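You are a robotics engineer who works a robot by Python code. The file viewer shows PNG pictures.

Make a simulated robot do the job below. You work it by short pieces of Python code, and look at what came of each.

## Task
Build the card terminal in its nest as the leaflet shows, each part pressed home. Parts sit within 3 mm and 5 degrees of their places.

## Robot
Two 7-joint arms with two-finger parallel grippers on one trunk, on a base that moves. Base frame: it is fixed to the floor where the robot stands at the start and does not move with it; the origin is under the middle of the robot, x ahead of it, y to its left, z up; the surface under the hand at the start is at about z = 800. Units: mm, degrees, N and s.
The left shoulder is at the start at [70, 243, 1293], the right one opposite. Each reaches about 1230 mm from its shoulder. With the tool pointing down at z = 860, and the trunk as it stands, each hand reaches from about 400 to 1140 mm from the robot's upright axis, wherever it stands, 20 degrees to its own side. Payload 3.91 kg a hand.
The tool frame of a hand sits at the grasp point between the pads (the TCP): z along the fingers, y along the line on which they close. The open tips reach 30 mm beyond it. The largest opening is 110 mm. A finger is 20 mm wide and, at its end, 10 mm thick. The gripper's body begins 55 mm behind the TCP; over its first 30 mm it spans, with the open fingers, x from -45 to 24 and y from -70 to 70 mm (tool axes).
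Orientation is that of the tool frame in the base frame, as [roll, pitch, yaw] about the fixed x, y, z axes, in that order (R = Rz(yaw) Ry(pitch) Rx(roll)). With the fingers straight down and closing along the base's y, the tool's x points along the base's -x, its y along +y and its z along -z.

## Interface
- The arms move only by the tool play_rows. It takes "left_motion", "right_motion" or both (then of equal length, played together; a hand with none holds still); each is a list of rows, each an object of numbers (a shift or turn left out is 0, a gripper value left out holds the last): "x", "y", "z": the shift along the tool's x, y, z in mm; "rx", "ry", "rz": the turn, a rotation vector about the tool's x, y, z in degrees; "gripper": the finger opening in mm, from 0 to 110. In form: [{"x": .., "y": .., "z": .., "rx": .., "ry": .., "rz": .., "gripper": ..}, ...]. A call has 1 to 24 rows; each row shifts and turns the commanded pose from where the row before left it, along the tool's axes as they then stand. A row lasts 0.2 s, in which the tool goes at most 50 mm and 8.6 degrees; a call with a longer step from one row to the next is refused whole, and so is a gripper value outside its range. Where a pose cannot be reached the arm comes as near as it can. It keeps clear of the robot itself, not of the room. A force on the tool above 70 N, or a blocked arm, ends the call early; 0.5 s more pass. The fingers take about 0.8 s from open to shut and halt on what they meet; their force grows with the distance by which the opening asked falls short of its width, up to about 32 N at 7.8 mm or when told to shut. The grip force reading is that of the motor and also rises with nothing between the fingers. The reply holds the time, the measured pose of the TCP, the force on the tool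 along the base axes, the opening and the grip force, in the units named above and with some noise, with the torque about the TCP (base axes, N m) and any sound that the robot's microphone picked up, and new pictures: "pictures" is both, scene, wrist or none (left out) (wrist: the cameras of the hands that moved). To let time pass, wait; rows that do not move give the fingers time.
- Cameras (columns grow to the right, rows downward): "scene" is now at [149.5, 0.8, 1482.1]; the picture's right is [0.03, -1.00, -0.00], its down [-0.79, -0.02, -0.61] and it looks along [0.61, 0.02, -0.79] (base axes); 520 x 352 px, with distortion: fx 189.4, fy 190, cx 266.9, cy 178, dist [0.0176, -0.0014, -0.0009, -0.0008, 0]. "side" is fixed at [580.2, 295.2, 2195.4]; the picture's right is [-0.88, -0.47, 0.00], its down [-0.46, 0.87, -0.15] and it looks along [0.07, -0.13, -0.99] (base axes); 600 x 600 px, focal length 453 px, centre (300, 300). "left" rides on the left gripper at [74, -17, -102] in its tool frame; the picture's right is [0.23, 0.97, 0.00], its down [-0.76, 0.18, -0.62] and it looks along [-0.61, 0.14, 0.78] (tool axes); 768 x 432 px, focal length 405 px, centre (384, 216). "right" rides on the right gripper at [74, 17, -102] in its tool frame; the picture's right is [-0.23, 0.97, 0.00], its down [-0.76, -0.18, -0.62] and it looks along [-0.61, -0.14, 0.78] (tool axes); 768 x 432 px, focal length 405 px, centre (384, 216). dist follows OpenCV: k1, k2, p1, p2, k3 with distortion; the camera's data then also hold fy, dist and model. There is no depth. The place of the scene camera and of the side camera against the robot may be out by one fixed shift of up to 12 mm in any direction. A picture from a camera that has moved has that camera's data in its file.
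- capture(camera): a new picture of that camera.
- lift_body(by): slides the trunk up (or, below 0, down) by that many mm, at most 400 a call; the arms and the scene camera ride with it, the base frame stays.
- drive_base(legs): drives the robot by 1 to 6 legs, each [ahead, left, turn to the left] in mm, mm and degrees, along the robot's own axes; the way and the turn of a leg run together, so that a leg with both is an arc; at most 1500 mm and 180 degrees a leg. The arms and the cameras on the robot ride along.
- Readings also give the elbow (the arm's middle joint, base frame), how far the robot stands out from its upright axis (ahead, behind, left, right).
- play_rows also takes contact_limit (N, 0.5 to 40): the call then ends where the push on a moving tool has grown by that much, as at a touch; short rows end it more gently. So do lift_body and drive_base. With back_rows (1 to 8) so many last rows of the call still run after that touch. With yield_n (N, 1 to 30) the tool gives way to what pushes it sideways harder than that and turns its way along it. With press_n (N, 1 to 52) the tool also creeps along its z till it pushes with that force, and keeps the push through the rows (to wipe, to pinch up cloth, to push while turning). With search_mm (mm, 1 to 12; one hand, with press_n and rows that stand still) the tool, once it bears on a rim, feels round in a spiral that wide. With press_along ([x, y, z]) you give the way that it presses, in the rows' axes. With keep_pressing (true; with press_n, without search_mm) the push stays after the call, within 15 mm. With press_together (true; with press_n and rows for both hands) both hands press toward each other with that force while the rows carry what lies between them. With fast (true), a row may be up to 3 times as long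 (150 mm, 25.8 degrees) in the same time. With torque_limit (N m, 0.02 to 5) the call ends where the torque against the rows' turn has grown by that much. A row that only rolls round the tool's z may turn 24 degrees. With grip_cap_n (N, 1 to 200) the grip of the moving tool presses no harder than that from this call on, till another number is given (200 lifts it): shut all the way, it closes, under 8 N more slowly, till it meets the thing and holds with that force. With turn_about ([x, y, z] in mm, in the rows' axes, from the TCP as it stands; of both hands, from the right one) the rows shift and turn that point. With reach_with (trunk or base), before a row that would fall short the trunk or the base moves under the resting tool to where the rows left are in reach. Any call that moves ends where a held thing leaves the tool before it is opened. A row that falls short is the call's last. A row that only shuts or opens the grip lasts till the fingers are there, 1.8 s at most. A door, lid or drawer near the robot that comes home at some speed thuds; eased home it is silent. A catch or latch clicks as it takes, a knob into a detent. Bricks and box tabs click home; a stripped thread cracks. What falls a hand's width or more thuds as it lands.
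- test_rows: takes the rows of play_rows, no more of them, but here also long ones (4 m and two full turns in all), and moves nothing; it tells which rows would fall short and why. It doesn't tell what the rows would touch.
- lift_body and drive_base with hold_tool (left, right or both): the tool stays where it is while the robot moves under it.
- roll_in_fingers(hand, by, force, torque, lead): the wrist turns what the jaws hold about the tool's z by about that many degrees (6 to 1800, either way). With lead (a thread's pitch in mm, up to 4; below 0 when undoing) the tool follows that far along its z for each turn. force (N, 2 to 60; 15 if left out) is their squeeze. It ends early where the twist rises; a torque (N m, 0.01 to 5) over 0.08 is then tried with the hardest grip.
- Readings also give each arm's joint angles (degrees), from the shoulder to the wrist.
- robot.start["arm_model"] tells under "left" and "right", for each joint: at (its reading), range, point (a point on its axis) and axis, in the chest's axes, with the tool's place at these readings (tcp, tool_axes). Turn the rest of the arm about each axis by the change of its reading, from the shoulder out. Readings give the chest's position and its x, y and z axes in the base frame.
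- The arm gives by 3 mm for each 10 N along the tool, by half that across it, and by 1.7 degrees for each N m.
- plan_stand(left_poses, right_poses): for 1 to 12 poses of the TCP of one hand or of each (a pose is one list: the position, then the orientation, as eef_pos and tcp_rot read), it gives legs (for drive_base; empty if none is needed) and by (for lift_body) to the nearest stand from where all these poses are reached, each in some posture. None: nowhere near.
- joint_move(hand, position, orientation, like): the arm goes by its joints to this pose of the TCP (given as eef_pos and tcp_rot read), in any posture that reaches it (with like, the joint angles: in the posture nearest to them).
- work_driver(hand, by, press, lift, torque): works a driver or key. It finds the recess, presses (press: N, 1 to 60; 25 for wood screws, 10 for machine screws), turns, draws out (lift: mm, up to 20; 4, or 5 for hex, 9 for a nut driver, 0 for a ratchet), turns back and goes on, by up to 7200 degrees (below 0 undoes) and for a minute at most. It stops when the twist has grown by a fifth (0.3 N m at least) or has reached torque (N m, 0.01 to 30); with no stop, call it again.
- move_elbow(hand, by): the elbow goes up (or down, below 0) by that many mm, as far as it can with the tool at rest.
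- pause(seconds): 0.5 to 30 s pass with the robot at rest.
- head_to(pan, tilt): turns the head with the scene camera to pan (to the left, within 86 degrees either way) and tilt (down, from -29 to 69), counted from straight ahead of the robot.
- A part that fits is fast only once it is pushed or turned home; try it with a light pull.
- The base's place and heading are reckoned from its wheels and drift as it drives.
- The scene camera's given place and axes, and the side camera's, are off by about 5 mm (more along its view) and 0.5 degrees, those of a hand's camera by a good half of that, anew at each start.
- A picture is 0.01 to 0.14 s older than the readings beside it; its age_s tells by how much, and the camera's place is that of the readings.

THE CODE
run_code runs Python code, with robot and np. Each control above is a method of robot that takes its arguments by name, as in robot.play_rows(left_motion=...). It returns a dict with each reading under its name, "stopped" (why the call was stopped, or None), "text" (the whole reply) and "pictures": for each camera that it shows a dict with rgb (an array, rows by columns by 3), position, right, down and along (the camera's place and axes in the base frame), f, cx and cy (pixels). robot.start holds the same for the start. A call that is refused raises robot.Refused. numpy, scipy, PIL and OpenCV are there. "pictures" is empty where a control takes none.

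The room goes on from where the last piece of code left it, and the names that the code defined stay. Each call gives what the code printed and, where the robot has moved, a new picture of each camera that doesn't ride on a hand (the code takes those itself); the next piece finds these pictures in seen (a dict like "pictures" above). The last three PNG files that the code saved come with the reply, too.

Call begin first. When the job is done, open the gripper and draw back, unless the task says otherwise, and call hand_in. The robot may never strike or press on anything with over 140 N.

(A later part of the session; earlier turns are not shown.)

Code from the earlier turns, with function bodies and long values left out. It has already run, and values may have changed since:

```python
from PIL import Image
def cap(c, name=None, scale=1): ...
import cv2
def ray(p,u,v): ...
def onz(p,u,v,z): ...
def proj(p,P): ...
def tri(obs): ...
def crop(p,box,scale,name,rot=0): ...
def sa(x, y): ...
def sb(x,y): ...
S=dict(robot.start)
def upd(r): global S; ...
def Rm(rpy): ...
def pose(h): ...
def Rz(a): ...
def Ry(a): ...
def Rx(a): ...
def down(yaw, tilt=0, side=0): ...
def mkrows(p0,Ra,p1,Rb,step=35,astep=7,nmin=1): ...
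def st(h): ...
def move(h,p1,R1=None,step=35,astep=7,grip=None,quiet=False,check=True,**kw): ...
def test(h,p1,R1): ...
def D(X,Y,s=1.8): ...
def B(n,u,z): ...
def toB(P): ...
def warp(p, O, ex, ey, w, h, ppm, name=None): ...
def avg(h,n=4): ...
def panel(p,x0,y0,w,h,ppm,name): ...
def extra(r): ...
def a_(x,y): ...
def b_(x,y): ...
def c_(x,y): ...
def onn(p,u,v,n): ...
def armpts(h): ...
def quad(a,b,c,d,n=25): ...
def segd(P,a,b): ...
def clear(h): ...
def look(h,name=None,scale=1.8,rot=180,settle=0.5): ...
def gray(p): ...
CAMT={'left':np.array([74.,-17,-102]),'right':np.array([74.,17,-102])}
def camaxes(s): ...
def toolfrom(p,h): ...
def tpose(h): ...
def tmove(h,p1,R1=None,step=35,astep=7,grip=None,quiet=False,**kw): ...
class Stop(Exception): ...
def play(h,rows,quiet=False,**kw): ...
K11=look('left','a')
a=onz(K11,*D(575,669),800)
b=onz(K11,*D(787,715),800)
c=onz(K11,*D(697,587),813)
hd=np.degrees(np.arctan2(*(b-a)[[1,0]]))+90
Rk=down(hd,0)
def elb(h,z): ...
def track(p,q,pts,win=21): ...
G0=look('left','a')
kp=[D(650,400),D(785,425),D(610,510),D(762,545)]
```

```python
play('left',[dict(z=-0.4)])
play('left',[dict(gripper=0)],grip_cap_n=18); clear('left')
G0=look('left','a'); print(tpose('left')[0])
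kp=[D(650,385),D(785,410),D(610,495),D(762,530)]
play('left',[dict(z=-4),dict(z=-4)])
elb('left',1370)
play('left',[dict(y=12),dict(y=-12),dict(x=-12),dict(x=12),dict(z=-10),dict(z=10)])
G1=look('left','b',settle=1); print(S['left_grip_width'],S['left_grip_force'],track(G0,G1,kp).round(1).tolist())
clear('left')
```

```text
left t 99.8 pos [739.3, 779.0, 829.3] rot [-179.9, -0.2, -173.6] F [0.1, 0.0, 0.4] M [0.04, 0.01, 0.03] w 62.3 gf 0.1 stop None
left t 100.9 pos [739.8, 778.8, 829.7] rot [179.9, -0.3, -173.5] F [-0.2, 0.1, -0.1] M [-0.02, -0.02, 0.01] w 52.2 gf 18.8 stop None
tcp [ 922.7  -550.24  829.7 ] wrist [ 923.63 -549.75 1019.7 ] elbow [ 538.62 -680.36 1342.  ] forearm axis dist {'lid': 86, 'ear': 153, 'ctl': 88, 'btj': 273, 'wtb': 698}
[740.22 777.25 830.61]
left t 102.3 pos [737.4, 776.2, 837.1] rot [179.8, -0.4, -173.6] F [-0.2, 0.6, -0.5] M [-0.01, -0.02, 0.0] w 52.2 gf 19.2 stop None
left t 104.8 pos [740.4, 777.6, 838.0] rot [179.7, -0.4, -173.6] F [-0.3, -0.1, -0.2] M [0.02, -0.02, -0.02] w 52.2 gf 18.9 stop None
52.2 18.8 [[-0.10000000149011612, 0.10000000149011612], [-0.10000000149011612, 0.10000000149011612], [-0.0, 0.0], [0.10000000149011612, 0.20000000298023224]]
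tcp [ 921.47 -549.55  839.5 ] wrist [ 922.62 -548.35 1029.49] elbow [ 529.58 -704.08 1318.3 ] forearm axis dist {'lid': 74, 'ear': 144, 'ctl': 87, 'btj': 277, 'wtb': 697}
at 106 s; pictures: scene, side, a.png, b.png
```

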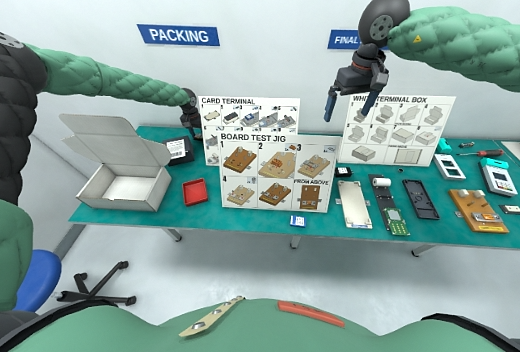

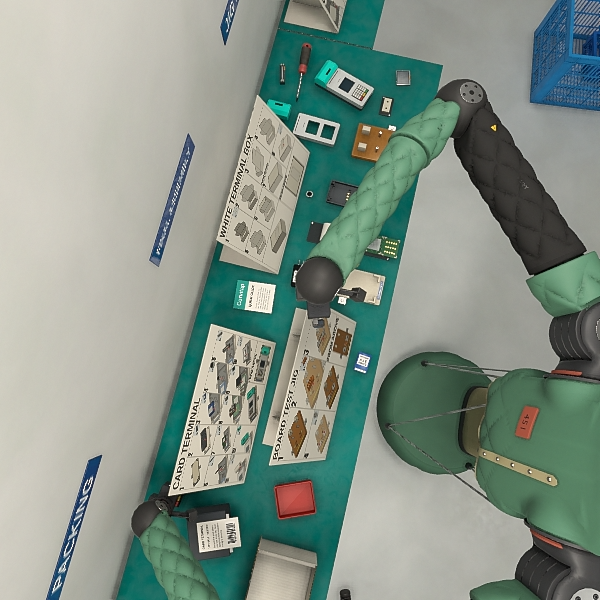

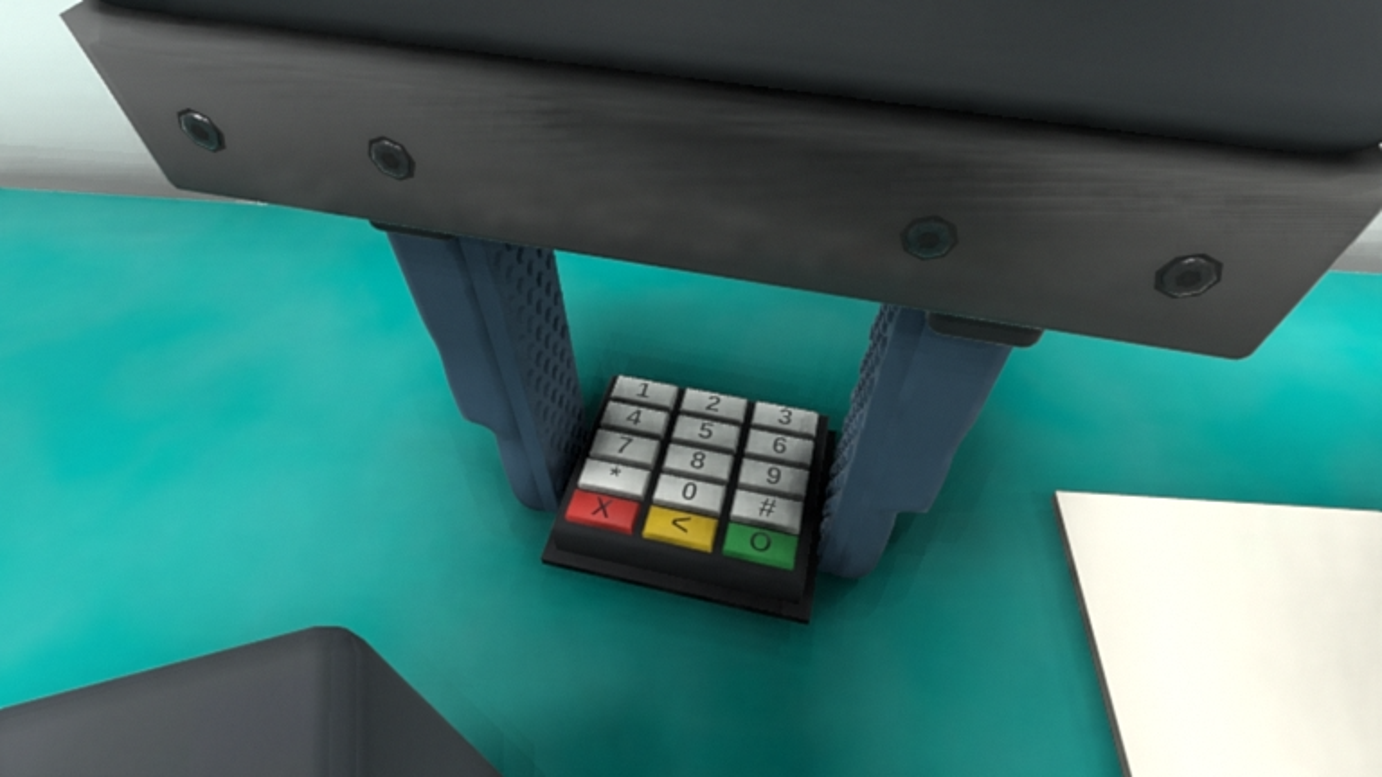

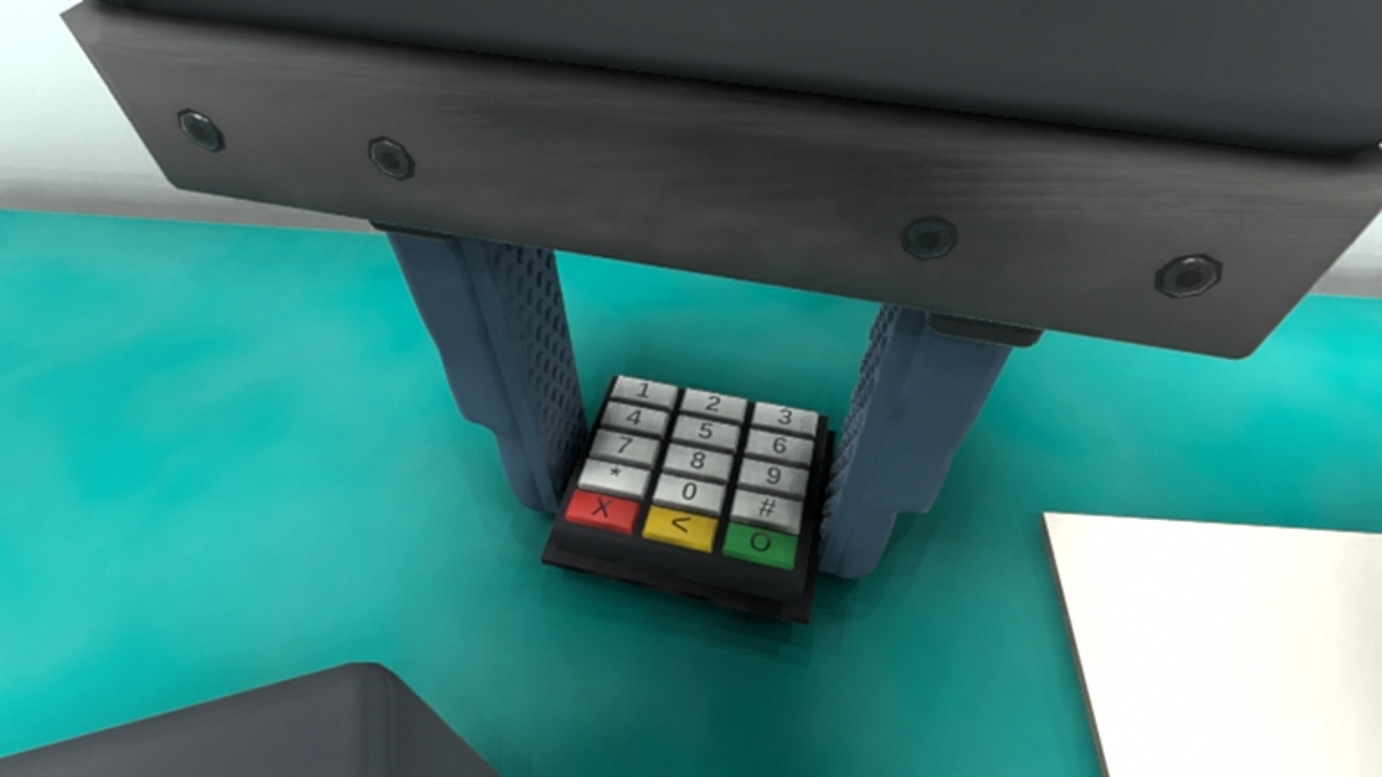

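```python
elb('left',1370)
p,R=pose('left')
def chk(h='left'):
    G=look(h,'b'); t=track(G0,G,kp); print('w',S[h+'_grip_width'],'slip px',np.abs(t).max().round(2))
    if np.abs(t).max()>2: raise Stop('slip')
move('left',p+[0,0,45],step=15,quiet=True); clear('left'); chk()
move('left',B(925,-578,940),step=15,quiet=True); clear('left'); chk()
move('left',B(915,-580,1150),step=25,quiet=True); clear('left'); chk()
move('right',B(600,450,1180),down(16,0),quiet=True)
move('left',B(720,-400,1160),down(10,0),step=25,quiet=True); clear('left'); chk()
move('left',B(450,-100,1150),down(15.7,0),step=25,quiet=True); clear('left'); chk()
```

```text
tcp [ 921.7  -550.73  884.4 ] wrist [ 922.9  -549.86 1074.39] elbow [ 523.39 -706.44 1359.8 ] forearm axis dist {'lid': 108, 'ear': 178, 'ctl': 86, 'btj': 290, 'wtb': 698}
w 52.2 slip px 0.38
tcp [ 924.56 -575.37  938.7 ] wrist [ 925.43 -574.56 1128.7 ] elbow [ 494.58 -745.58 1350.6 ] forearm axis dist {'lid': 121, 'ear': 197, 'ctl': 126, 'btj': 322, 'wtb': 725}
w 52.2 slip px 15.23
Traceback (most recent call last):
  File "code34", line 8, in <module>
    move('left',B(925,-578,940),step=15,quiet=True); clear('left'); chk()
                                                                    ~~~^^
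  File "code34", line 6, in chk
    if np.abs(t).max()>2: raise Stop('slip')
                          ^^^^^^^^^^^^^^^^^^
Stop: slip
at 111 s; pictures: scene, side, b.png
```

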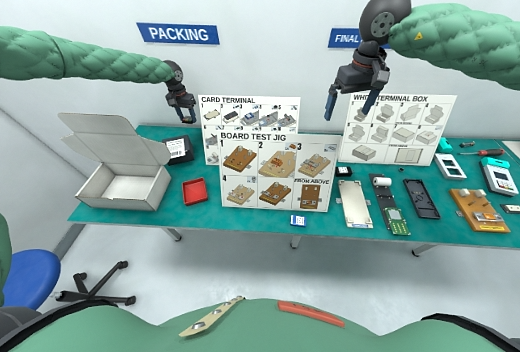

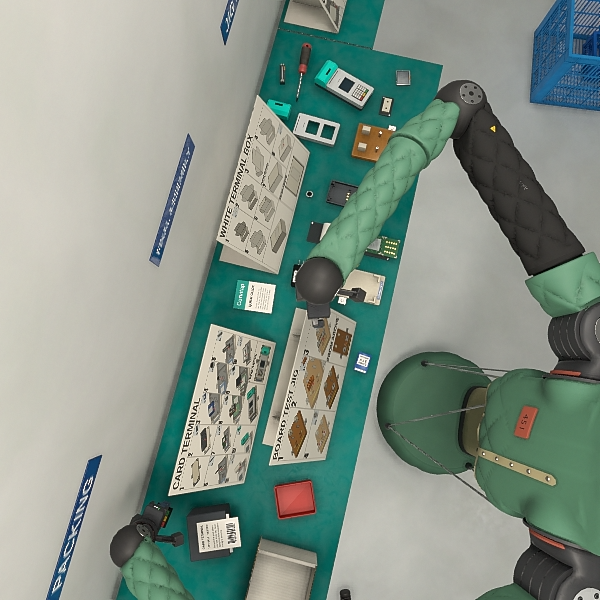

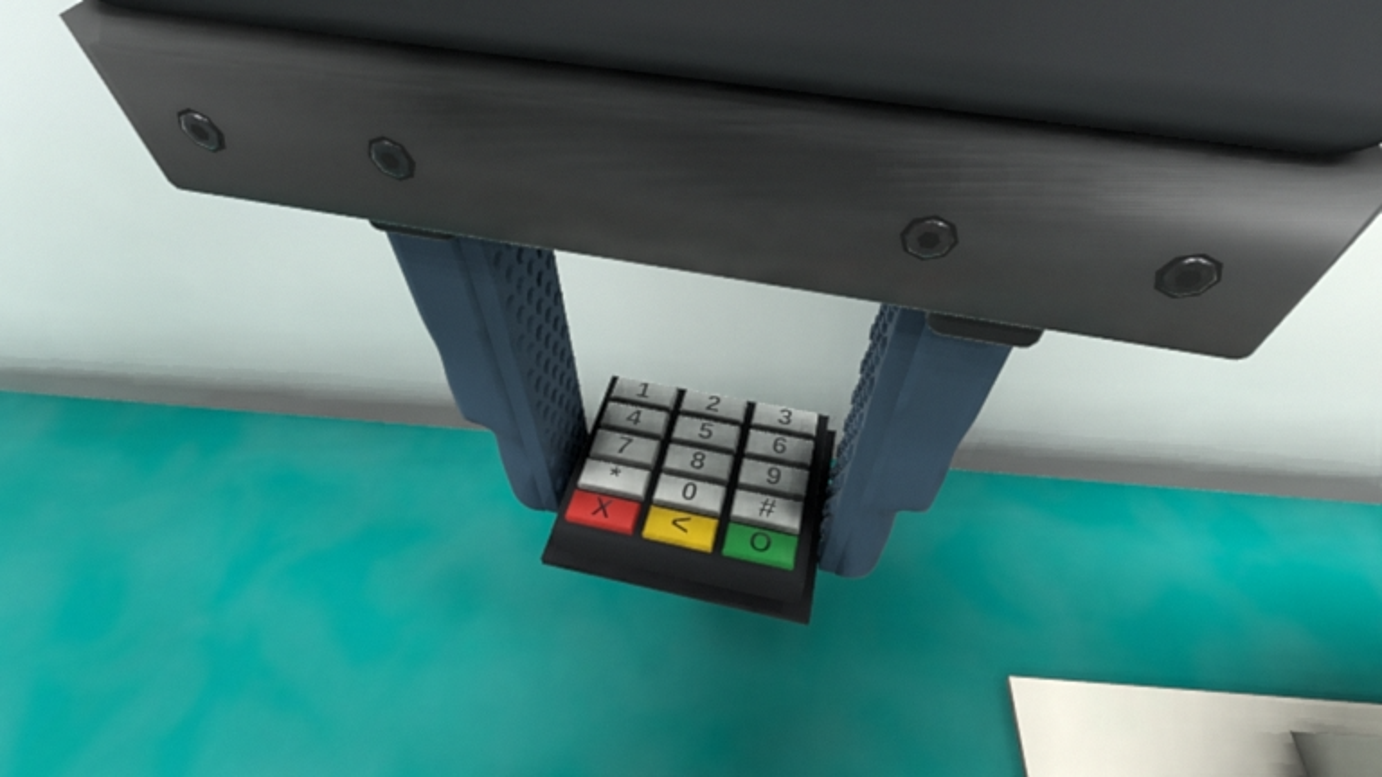

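```python
def track(p,q,pts,win=15,lev=0):
    pt=np.array(pts,np.float32).reshape(-1,1,2)
    def hp(p):
        g=gray(p).astype(np.float32); g=np.log(g+10); g=g-cv2.GaussianBlur(g,(0,0),4); return np.clip(128+g*150,0,255).astype(np.uint8)
    n2,s_,e_=cv2.calcOpticalFlowPyrLK(hp(p),hp(q),pt,None,winSize=(win,win),maxLevel=lev)
    return (n2-pt).reshape(-1,2)
kp=[D(706,432),D(689,492),D(625,446),D(772,476)]
chk()
move('left',B(915,-580,1150),step=25,quiet=True); clear('left'); chk()
move('right',B(600,450,1180),down(16,0),quiet=True)
move('left',B(720,-400,1160),down(10,0),step=25,quiet=True); clear('left'); chk()
move('left',B(450,-100,1150),down(15.7,0),step=25,quiet=True); clear('left'); chk()
```

```text
w 52.2 slip px 0.06
tcp [ 916.44 -584.2  1149.7 ] wrist [ 917.58 -583.   1339.69] elbow [ 453.69 -777.19 1426.8 ] forearm axis dist {'lid': 257, 'ear': 341, 'ctl': 296, 'btj': 423, 'wtb': 780}
w 52.2 slip px 0.08
tcp [ 719.62 -401.62 1158.3 ] wrist [ 718.96 -401.69 1348.3 ] elbow [ 415.88 -793.51 1463.5 ] forearm axis dist {'lid': 287, 'ear': 365, 'ctl': 327, 'btj': 292, 'wtb': 645}
w 52.2 slip px 0.05
tcp [ 447.47  -98.17 1155.5 ] wrist [ 447.14  -99.17 1345.5 ] elbow [ 521.52 -554.18 1558.  ] forearm axis dist {'lid': 457, 'ear': 531, 'ctl': 518, 'btj': 346, 'wtb': 590}
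w 52.2 slip px 0.3
at 126 s; pictures: scene, side, b.png
```

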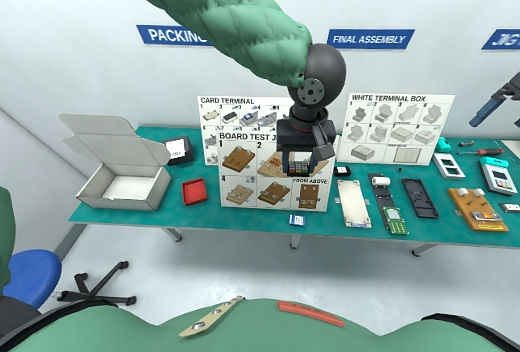

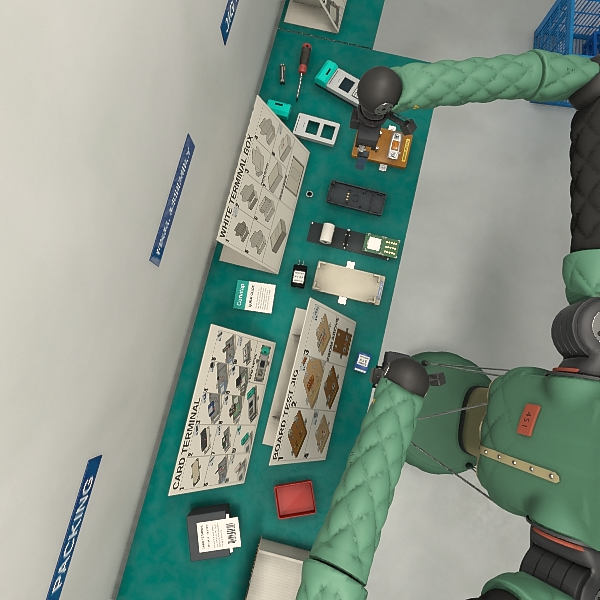

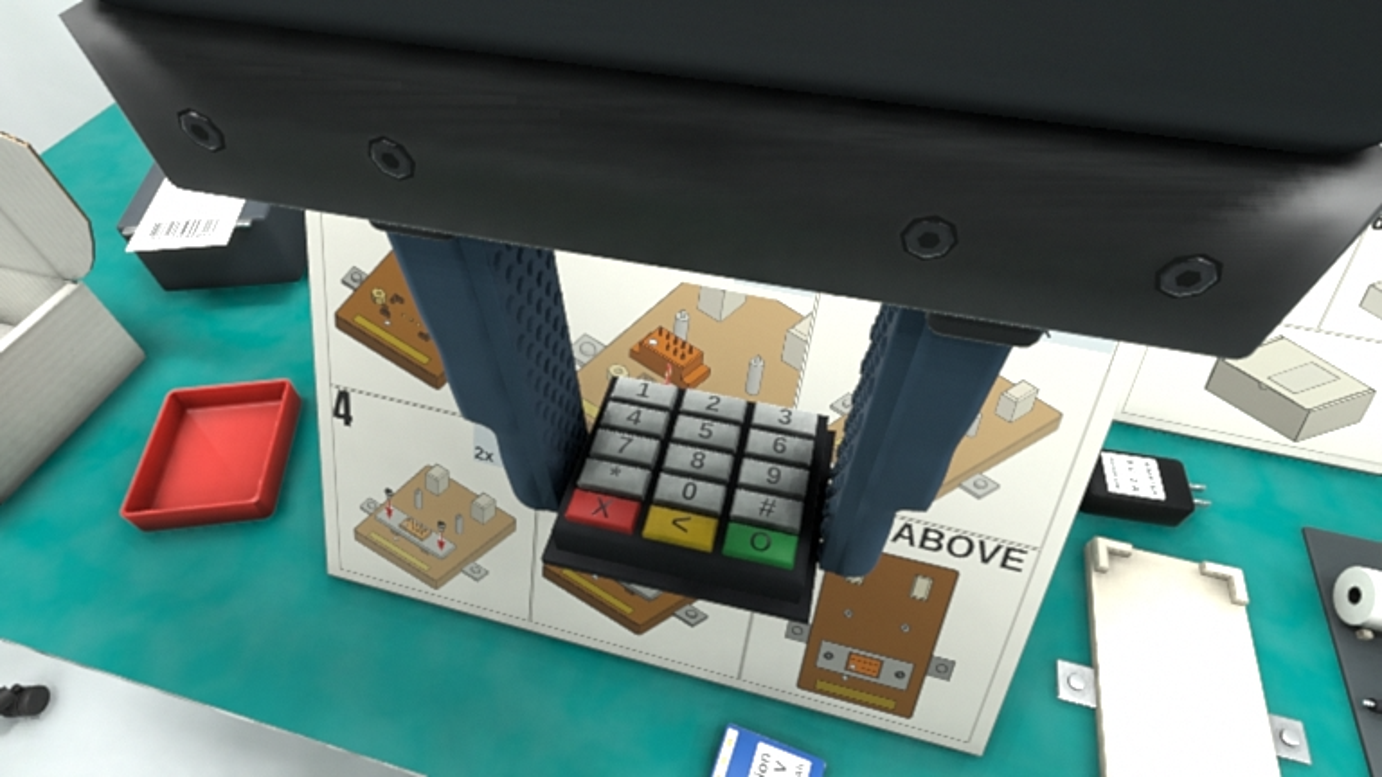

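```python
move('left',B(450,25,1000),down(15.7,0),step=25,quiet=True); clear('left')
tmove('left',B(452,30,875),down(15.7,0),step=20); clear('left'); chk()
```

```text
tcp [453.09  21.09 998.6 ] wrist [ 452.75   20.09 1188.6 ] elbow [ 583.11 -386.71 1462.4 ] forearm axis dist {'lid': 430, 'ear': 488, 'ctl': 439, 'btj': 233, 'wtb': 473}
left t 129.5 pos [446.3, 91.1, 877.3] rot [179.9, -0.1, -164.5] F [-0.7, 0.4, 0.1] M [-0.01, 0.02, 0.06] w 52.2 gf 18.6 stop None
   true [446.44  92.13 878.44] B [454.79  31.82 878.44] err [ 3.06 -1.02  3.44] rot err [ 0.07  0.09 -0.25]
tcp [454.38  32.77 877.3 ] wrist [ 454.71   33.1  1067.3 ] elbow [ 598.35 -338.81 1383.6 ] forearm axis dist {'lid': 402, 'ear': 440, 'ctl': 380, 'btj': 170, 'wtb': 412}
w 52.2 slip px 0.33
at 130 s; pictures: scene, side, b.png
```

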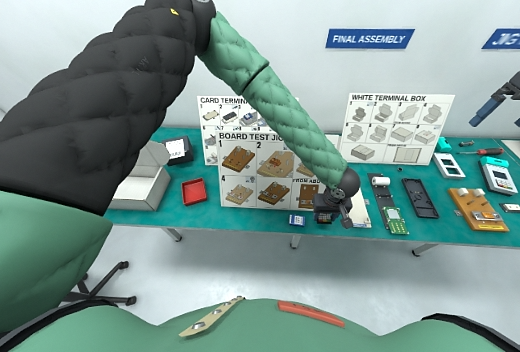

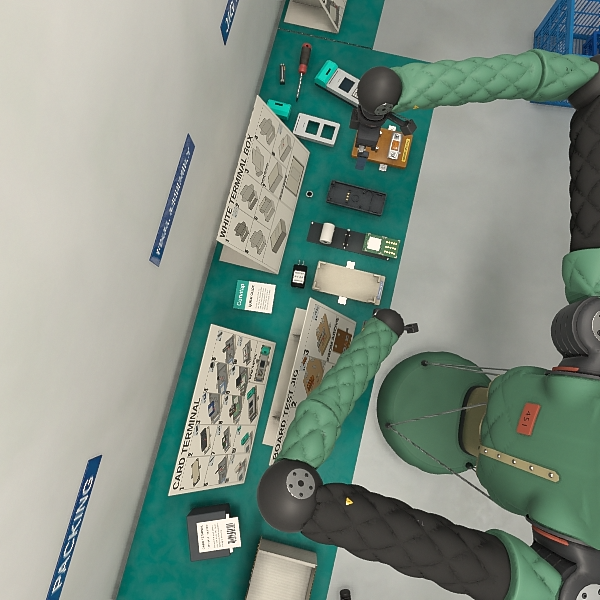

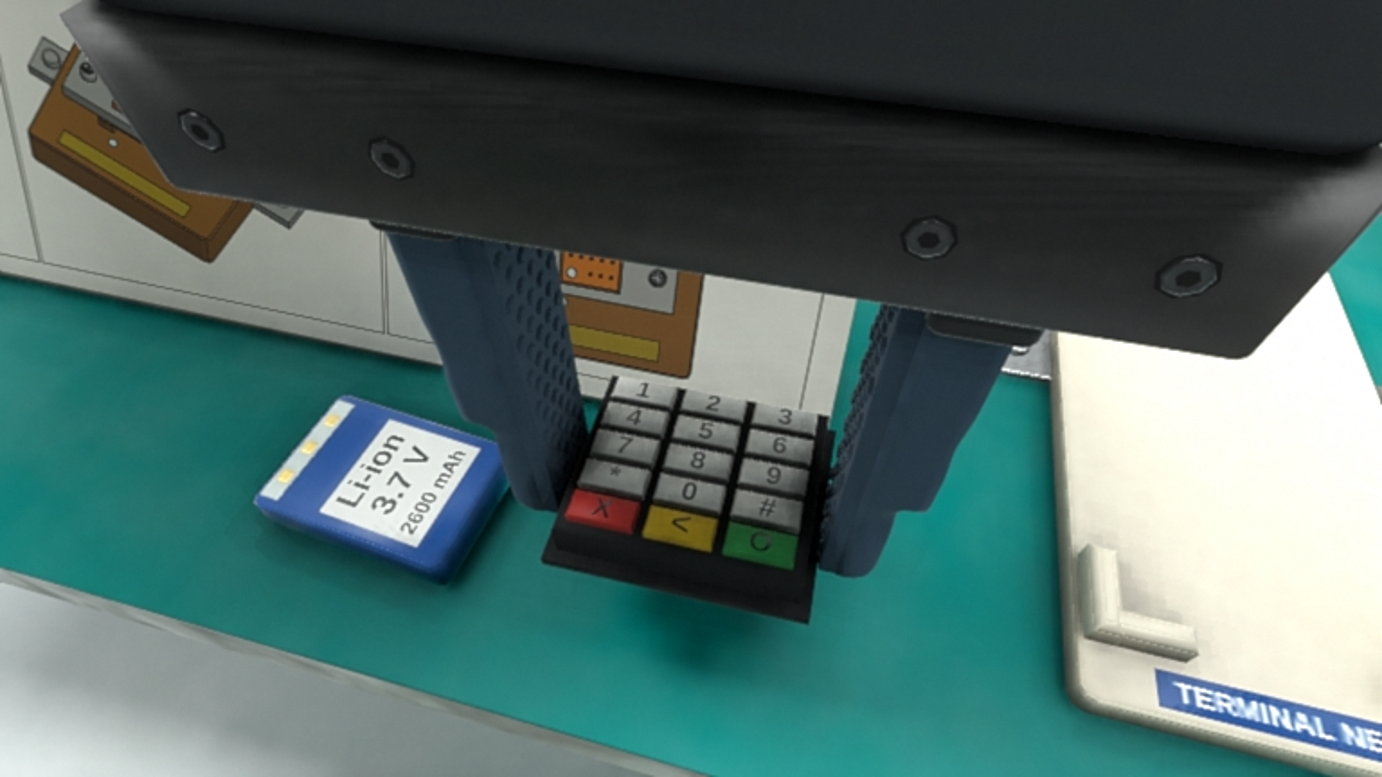

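```python
KB=look('left','-')
tmove('left',B(452,38,842),down(15.7,0),step=12)
play('left',[dict(z=2)]*9,contact_limit=2.5); print(tpose('left')[0])
play('left',[dict(gripper=72)])
p,R=pose('left')
move('left',p+[0,0,60],step=20,quiet=True)
KB2=look('left','a')
move('left',B(450,-50,1200),step=35,quiet=True)
move('left',B(430,-520,1250),down(30,0),step=40,grip=110); clear('left')
```

```text
left t 131.8 pos [443.1, 83.9, 839.5] rot [180.0, -0.1, -164.6] F [0.1, 0.0, 0.0] M [0.0, 0.03, -0.01] w 52.2 gf 18.7 stop None
   true [443.84  84.72 840.13] B [450.29  38.25 840.13] err [-1.7  -0.73 -1.87] rot err [-0.02  0.05 -0.28]
  >> stopped in row 7 (left hand): the force on the tool changed by as much as was asked; the commanded pose now lies on the row's line, as far along as the tool got
left t 133.6 pos [441.9, 85.0, 831.0] rot [180.0, -0.1, -164.5] F [-0.7, 0.7, 1.4] M [-0.05, 0.02, -0.01] w 52.2 gf 18.9 stop stopped in row 7 (left hand): the force on the tool changed by as much as was asked; the commanded pose now lies on the row's line, as far along as the tool got
[442.61  83.6  830.38]
left t 134.1 pos [441.8, 84.9, 830.7] rot [180.0, -0.2, -164.5] F [-0.1, 0.1, -0.7] M [0.0, -0.01, -0.03] w 72.1 gf 0.0 stop None
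  >> left hand out of reach, approached as far as the arm can: row 8 (row 8: joint 4 at its end (1 is at the shoulder); short by 27.0 mm and 1.0 degrees)
left t 140.9 pos [331.2, 442.4, 1230.7] rot [179.9, -0.1, -155.3] F [-0.4, 0.3, 1.1] M [0.03, -0.02, -0.03] w 110.2 gf 0.0 stop None
tcp [ 438.39 -336.61 1230.7 ] wrist [ 438.77 -336.33 1420.7 ] elbow [ 346.97 -827.06 1508.3 ] forearm axis dist {'lid': 437, 'ear': 504, 'ctl': 569, 'btj': 413, 'wtb': 760}
at 141 s; pictures: scene, side, a.png
```

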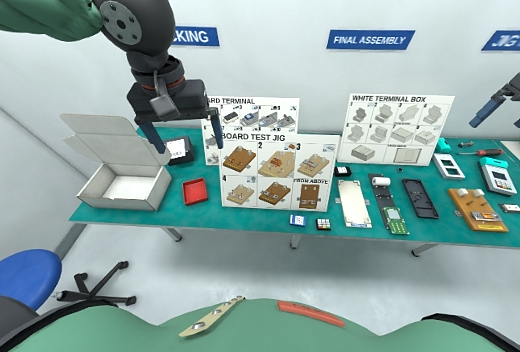

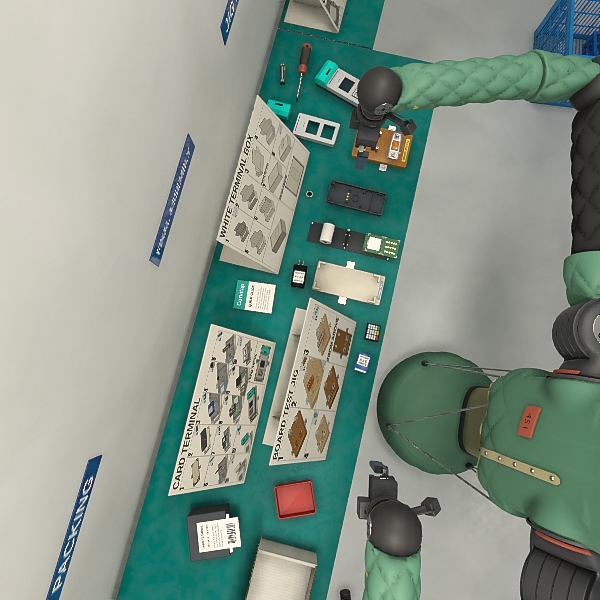

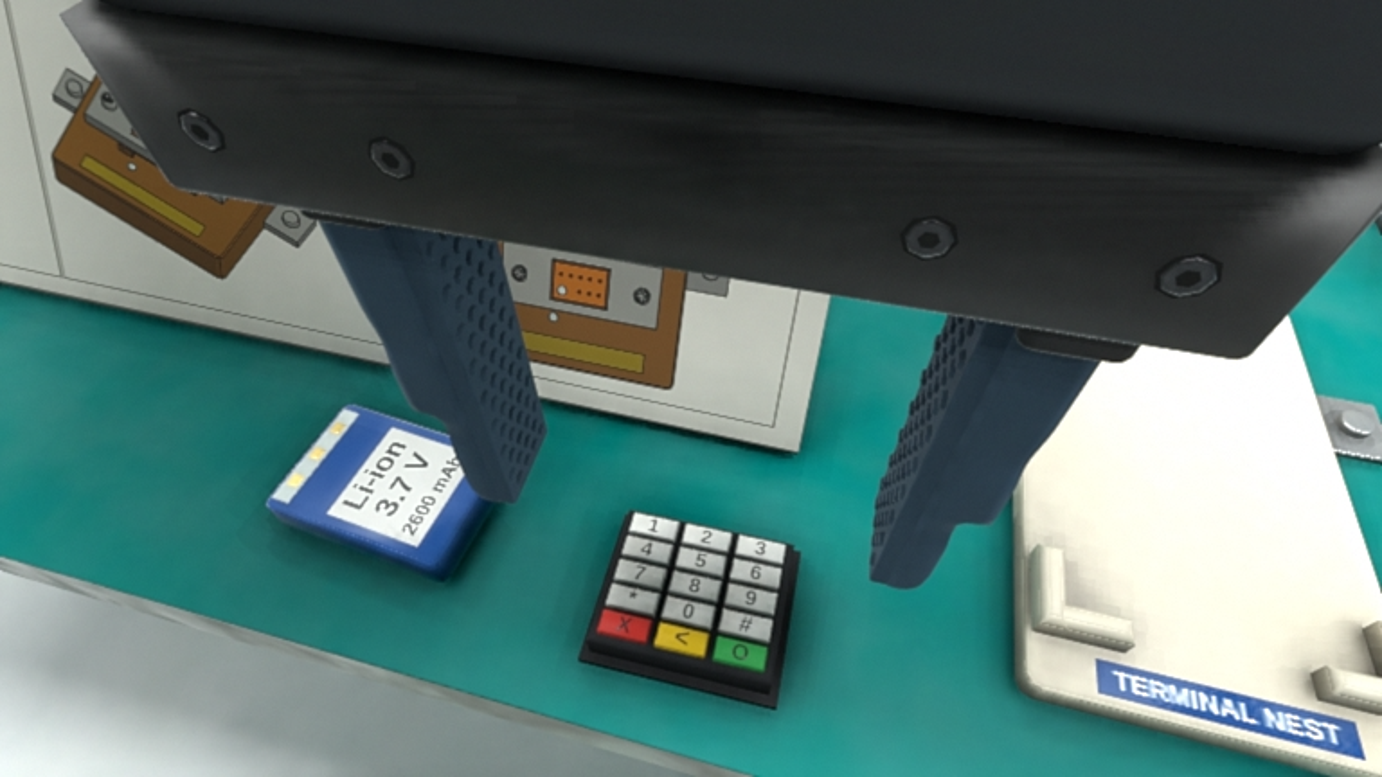

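```python
move('left',B(560,-500,1260),down(30,0),step=40,quiet=True)
move('left',B(450,-850,1260),down(45,0),step=40); clear('left')
r=upd(robot.drive_base(legs=[[0,-370,0]])); print(r['text'])
```

```text
left t 146.5 pos [200.6, 935.9, 1262.3] rot [179.8, 0.0, -134.6] F [0.4, 0.3, -0.2] M [0.0, -0.02, 0.01] w 110.2 gf 0.0 stop None
tcp [ 445.87 -847.11 1262.3 ] wrist [ 446.2  -846.53 1452.3 ] elbow [  -1.23 -946.6  1236.5 ] forearm axis dist {'lid': 394, 'ear': 511, 'ctl': 693, 'btj': 648, 'wtb': 1161}
time: 149.2
left_eef_pos: [301.6, 580.6, 1261.4]
left_tcp_rot: [-180.0, 0.0, -135.1]
left_ft_force: [0.3, -0.1, 0.2]
left_moment: [0.01, 0.0, 0.03]
left_grip_width: 110.2
left_grip_force: 0.1
left_joint angles: [123.7, 103.7, -98.0, 119.1, 95.4, -115.3, 47.2]
left_elbow: [-150.0, 558.8, 1238.6]
right_eef_pos: [790.2, -630.8, 1180.8]
right_tcp_rot: [179.8, 0.1, -164.6]
right_ft_force: [0.4, -0.7, -0.2]
right_moment: [0.02, 0.0, 0.02]
right_grip_width: 109.9
right_grip_force: 0.1
right_joint angles: [83.3, 87.2, -74.2, 110.7, -86.9, 98.3, -156.9]
right_elbow: [380.0, -912.4, 1295.1]
trunk travel left (down, up): [-738.0, 202.0]
robot x, y, heading: [47.9, -190.4, 14.8]
stands out: [661.0, 270.0, 854.0, 857.0]
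chest position: [53.7, -187.1, 1292.6]
chest axes: [[0.9668, 0.2556, -0.0044], [-0.2556, 0.9668, -0.0017], [0.0038, 0.0028, 1.0]]
head pan, tilt: [1.5, 52.0]
at 149 s; pictures: scene, side
```

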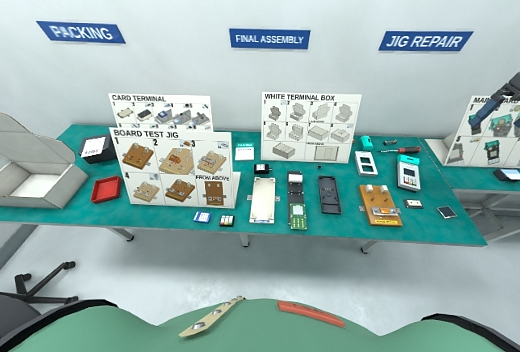

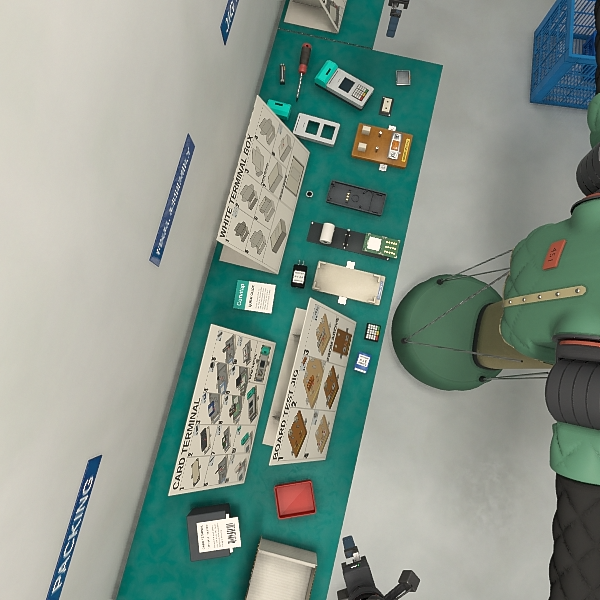

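```python
V=[]
def shot(name='-',h='right',settle=0.5):
    p=look(h,name,settle=settle); p['tp'],p['tR']=toolfrom(p,h); return p
def viewat(P,yaw,tilt,dist,side=0):
    # tool pose so that point P is at a fixed place in the free part of the picture
    R=down(yaw,tilt,side); d=np.array([-0.37,-0.1,0.92]); d/=np.linalg.norm(d)
    return np.array(P)-R@(CAMT['right']+d*dist),R
move('right',B(600,500,1100),down(15.7,0),quiet=True)
T=B(500,300,810)
for i,(yaw,tilt,dist) in enumerate([(25,-15,330),(15,0,260),(15,-25,240)]):
    p,R=viewat(T,yaw,tilt,dist); print(toB(p)); move('right',p,R,quiet=True); V.append(shot('abc'[i])); clear('right')
    print(S['right_joint angles'], V[-1]['tp']-pose('right')[0])
```

```text
[ 503.03  283.27 1018.27]
tcp [ 506.5   284.42 1015.  ] wrist [ 555.67  276.35 1198.35] elbow [ 470.95  775.   1170.6 ] forearm axis dist {'lid': 926, 'ear': 865, 'ctl': 479, 'btj': 274, 'wtb': 370}
[72.6, 41.1, -82.9, 128.5, -88.5, 97.9, -102.1] [1.1  0.09 0.59]
[477.71 290.73 948.01]
tcp [476.71 289.15 950.1 ] wrist [ 476.71  289.15 1140.1 ] elbow [ 444.14  792.1  1141.5 ] forearm axis dist {'lid': 948, 'ear': 880, 'ctl': 518, 'btj': 300, 'wtb': 411}
[67.7, 43.7, -88.3, 135.9, -111.5, 91.7, -88.6] [0.6  0.6  0.65]
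[537.06 293.43 924.72]
tcp [537.72 296.8  925.8 ] wrist [ 618.02  297.69 1098.  ] elbow [ 455.87  774.72 1125.7 ] forearm axis dist {'lid': 937, 'ear': 864, 'ctl': 426, 'btj': 246, 'wtb': 267}
[66.4, 41.2, -85.4, 118.3, -86.7, 94.1, -103.4] [-0.94  1.33  0.79]
at 159 s; pictures: scene, side, a.png, b.png, c.png
```

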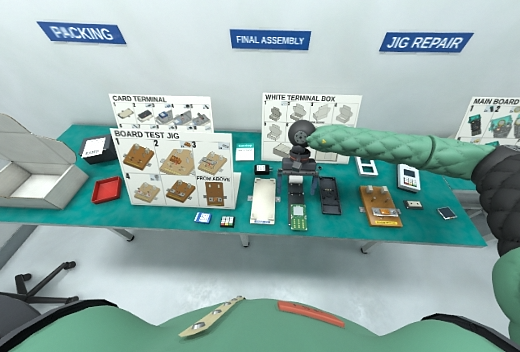

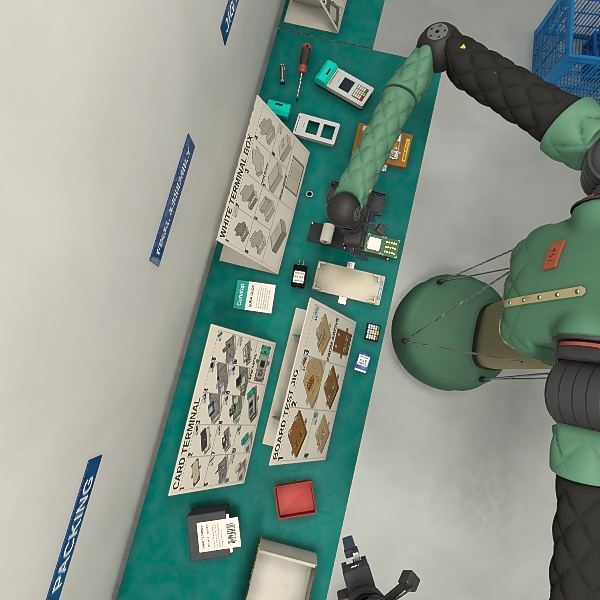

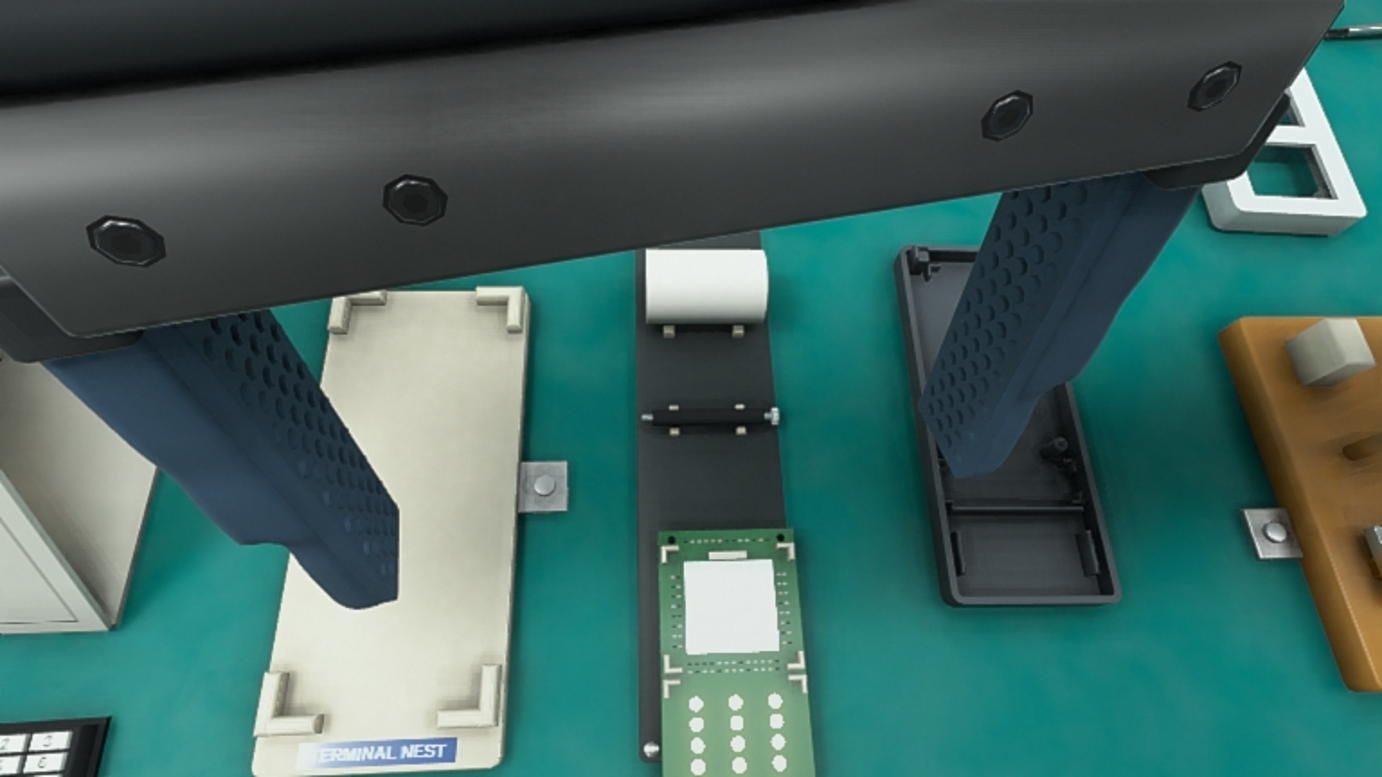

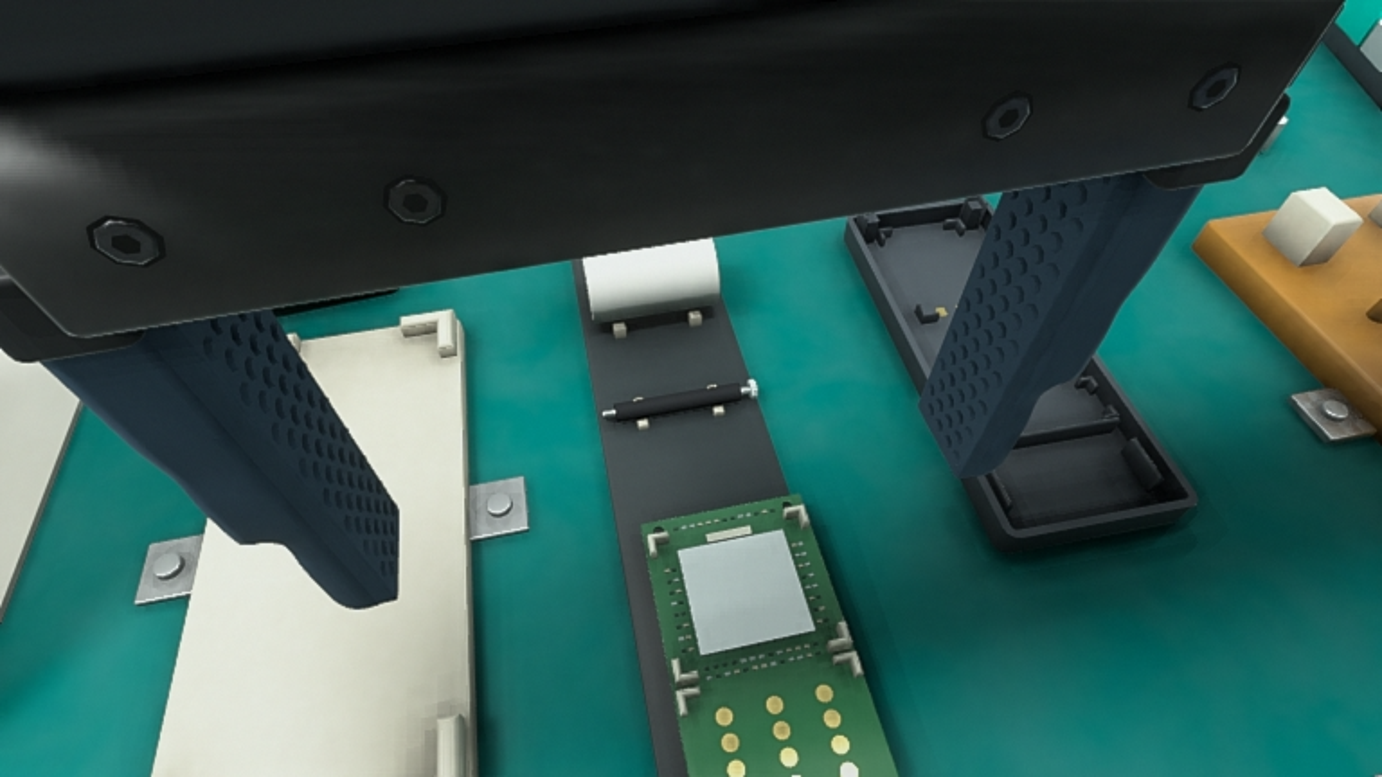

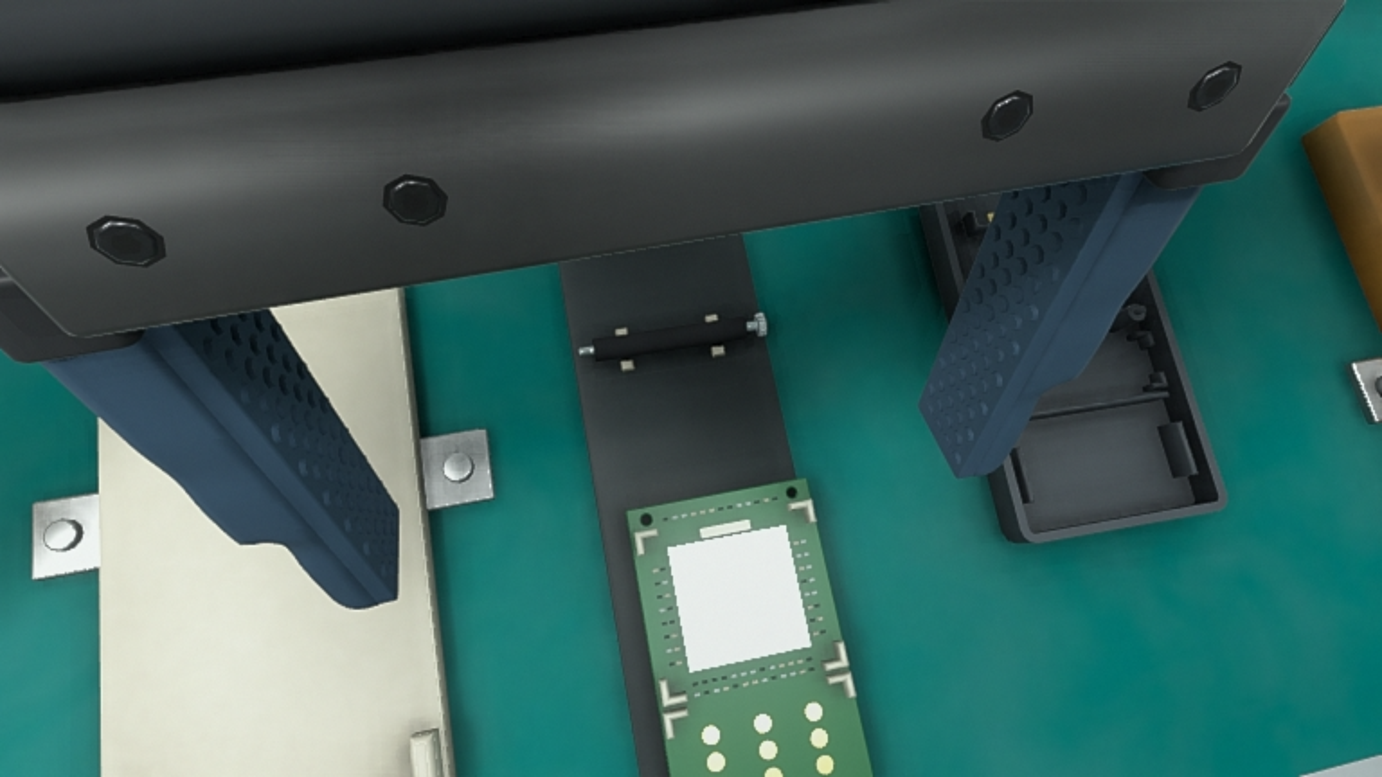

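```python
move('right',B(560,300,1000),down(15.7,0),quiet=True)
r=upd(robot.drive_base(legs=[[-45,0,0]])); print(S['robot x, y, heading'])
T=B(462,300,820)
V=[]
views=[(20,-10,300),(15,0,230),(15,-30,230),(40,10,240),(-30,-10,240),(-75,0,230),(-75,-25,260),(-120,-10,240),(-164,0,230),(-164,-25,260),(-210,-10,240),(-254,0,240)]
for i,(yaw,tilt,dist) in enumerate(views):
    p,R=viewat(T,yaw,tilt,dist); move('right',p,R,quiet=True,astep=8); V.append(shot())
    print(i,toB(p),S['right_joint angles'], V[-1]['tp']-pose('right')[0],toB(S['right_elbow']))
def sheet(ps,name,cols=3,sc=0.7):
    w,h=int(768*sc),int(432*sc); im=Image.new('RGB',(w*cols,h*((len(ps)+cols-1)//cols)))
    for i,p in enumerate(ps): im.paste(Image.fromarray(p['rgb']).resize((w,h),Image.LANCZOS).rotate(180),((i%cols)*w,(i//cols)*h))
    im.save(name+'.png')
sheet(V,'a')
```

```text
[5.0, -202.1, 14.8]
0 [454.72 287.5  998.76] [71.8, 42.8, -84.5, 130.9, -94.7, 94.5, -97.4] [0.49 0.78 1.23] [ 416.39  786.6  1165.4 ]
1 [450.81 293.87 930.31] [67.2, 43.9, -89.1, 133.6, -112.6, 90.6, -90.7] [1.46 0.6  0.63] [ 396.78  796.89 1135.6 ]
2 [507.49 294.53 921.23] [66.9, 40.0, -86.0, 114.2, -82.1, 95.3, -105.5] [ 1.07 -0.86  0.81] [ 418.76  763.69 1127.1 ]
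3 [426.74 308.31 935.11] [66.5, 48.3, -91.2, 140.1, -124.0, 85.9, -112.5] [ 0.88 -0.78  2.39] [ 367.5   824.62 1139.6 ]
4 [471.31 299.34 940.35] [60.7, 46.3, -78.6, 129.7, -104.0, 88.7, -54.7] [0.88 0.29 1.68] [ 364.14  811.42 1104.8 ]
5 [468.33 288.76 930.31] [58.4, 42.3, -78.8, 131.1, -114.9, 96.8, -5.0] [ 0.51 -0.46  0.8 ] [ 379.32  782.86 1077.9 ]
6 [470.77 338.1  954.59] [50.4, 57.4, -68.5, 134.0, -105.4, 70.8, -19.5] [ 1.63 -0.66  0.71] [ 267.42  878.93 1103.5 ]
7 [462.86 309.26 940.35] [50.7, 47.2, -70.5, 136.1, -122.2, 92.2, 36.3] [ 0.91 -0.6  -0.69] [ 324.18  817.98 1055.7 ]
8 [473.55 306.09 930.31] [50.3, 42.7, -69.4, 131.3, -117.3, 102.0, 79.1] [0.56 1.01 0.34] [ 347.51  781.83 1034.9 ]
  >> right hand out of reach, approached as far as the arm can: row 4 (row 4: joint 4 at its end (1 is at the shoulder); short by 4.0 mm and 2.0 degrees)
9 [424.26 309.39 954.59] [48.8, 45.2, -75.0, 144.5, -143.7, 102.2, 85.4] [-1.41 -1.39  0.33] [ 324.48  803.94 1034.5 ]
10 [452.94 300.82 940.35] [58.9, 41.9, -80.7, 135.1, -122.3, 104.2, 132.8] [-1.35 -1.   -0.9 ] [ 380.43  776.31 1079.6 ]
11 [455.13 315.22 939.54] [51.0, 44.7, -70.4, 134.3, -116.5, 101.4, 170.8] [-1.52 -0.5   1.32] [ 339.06  800.13 1050.7 ]
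at 186 s; pictures: scene, side, a.png
```

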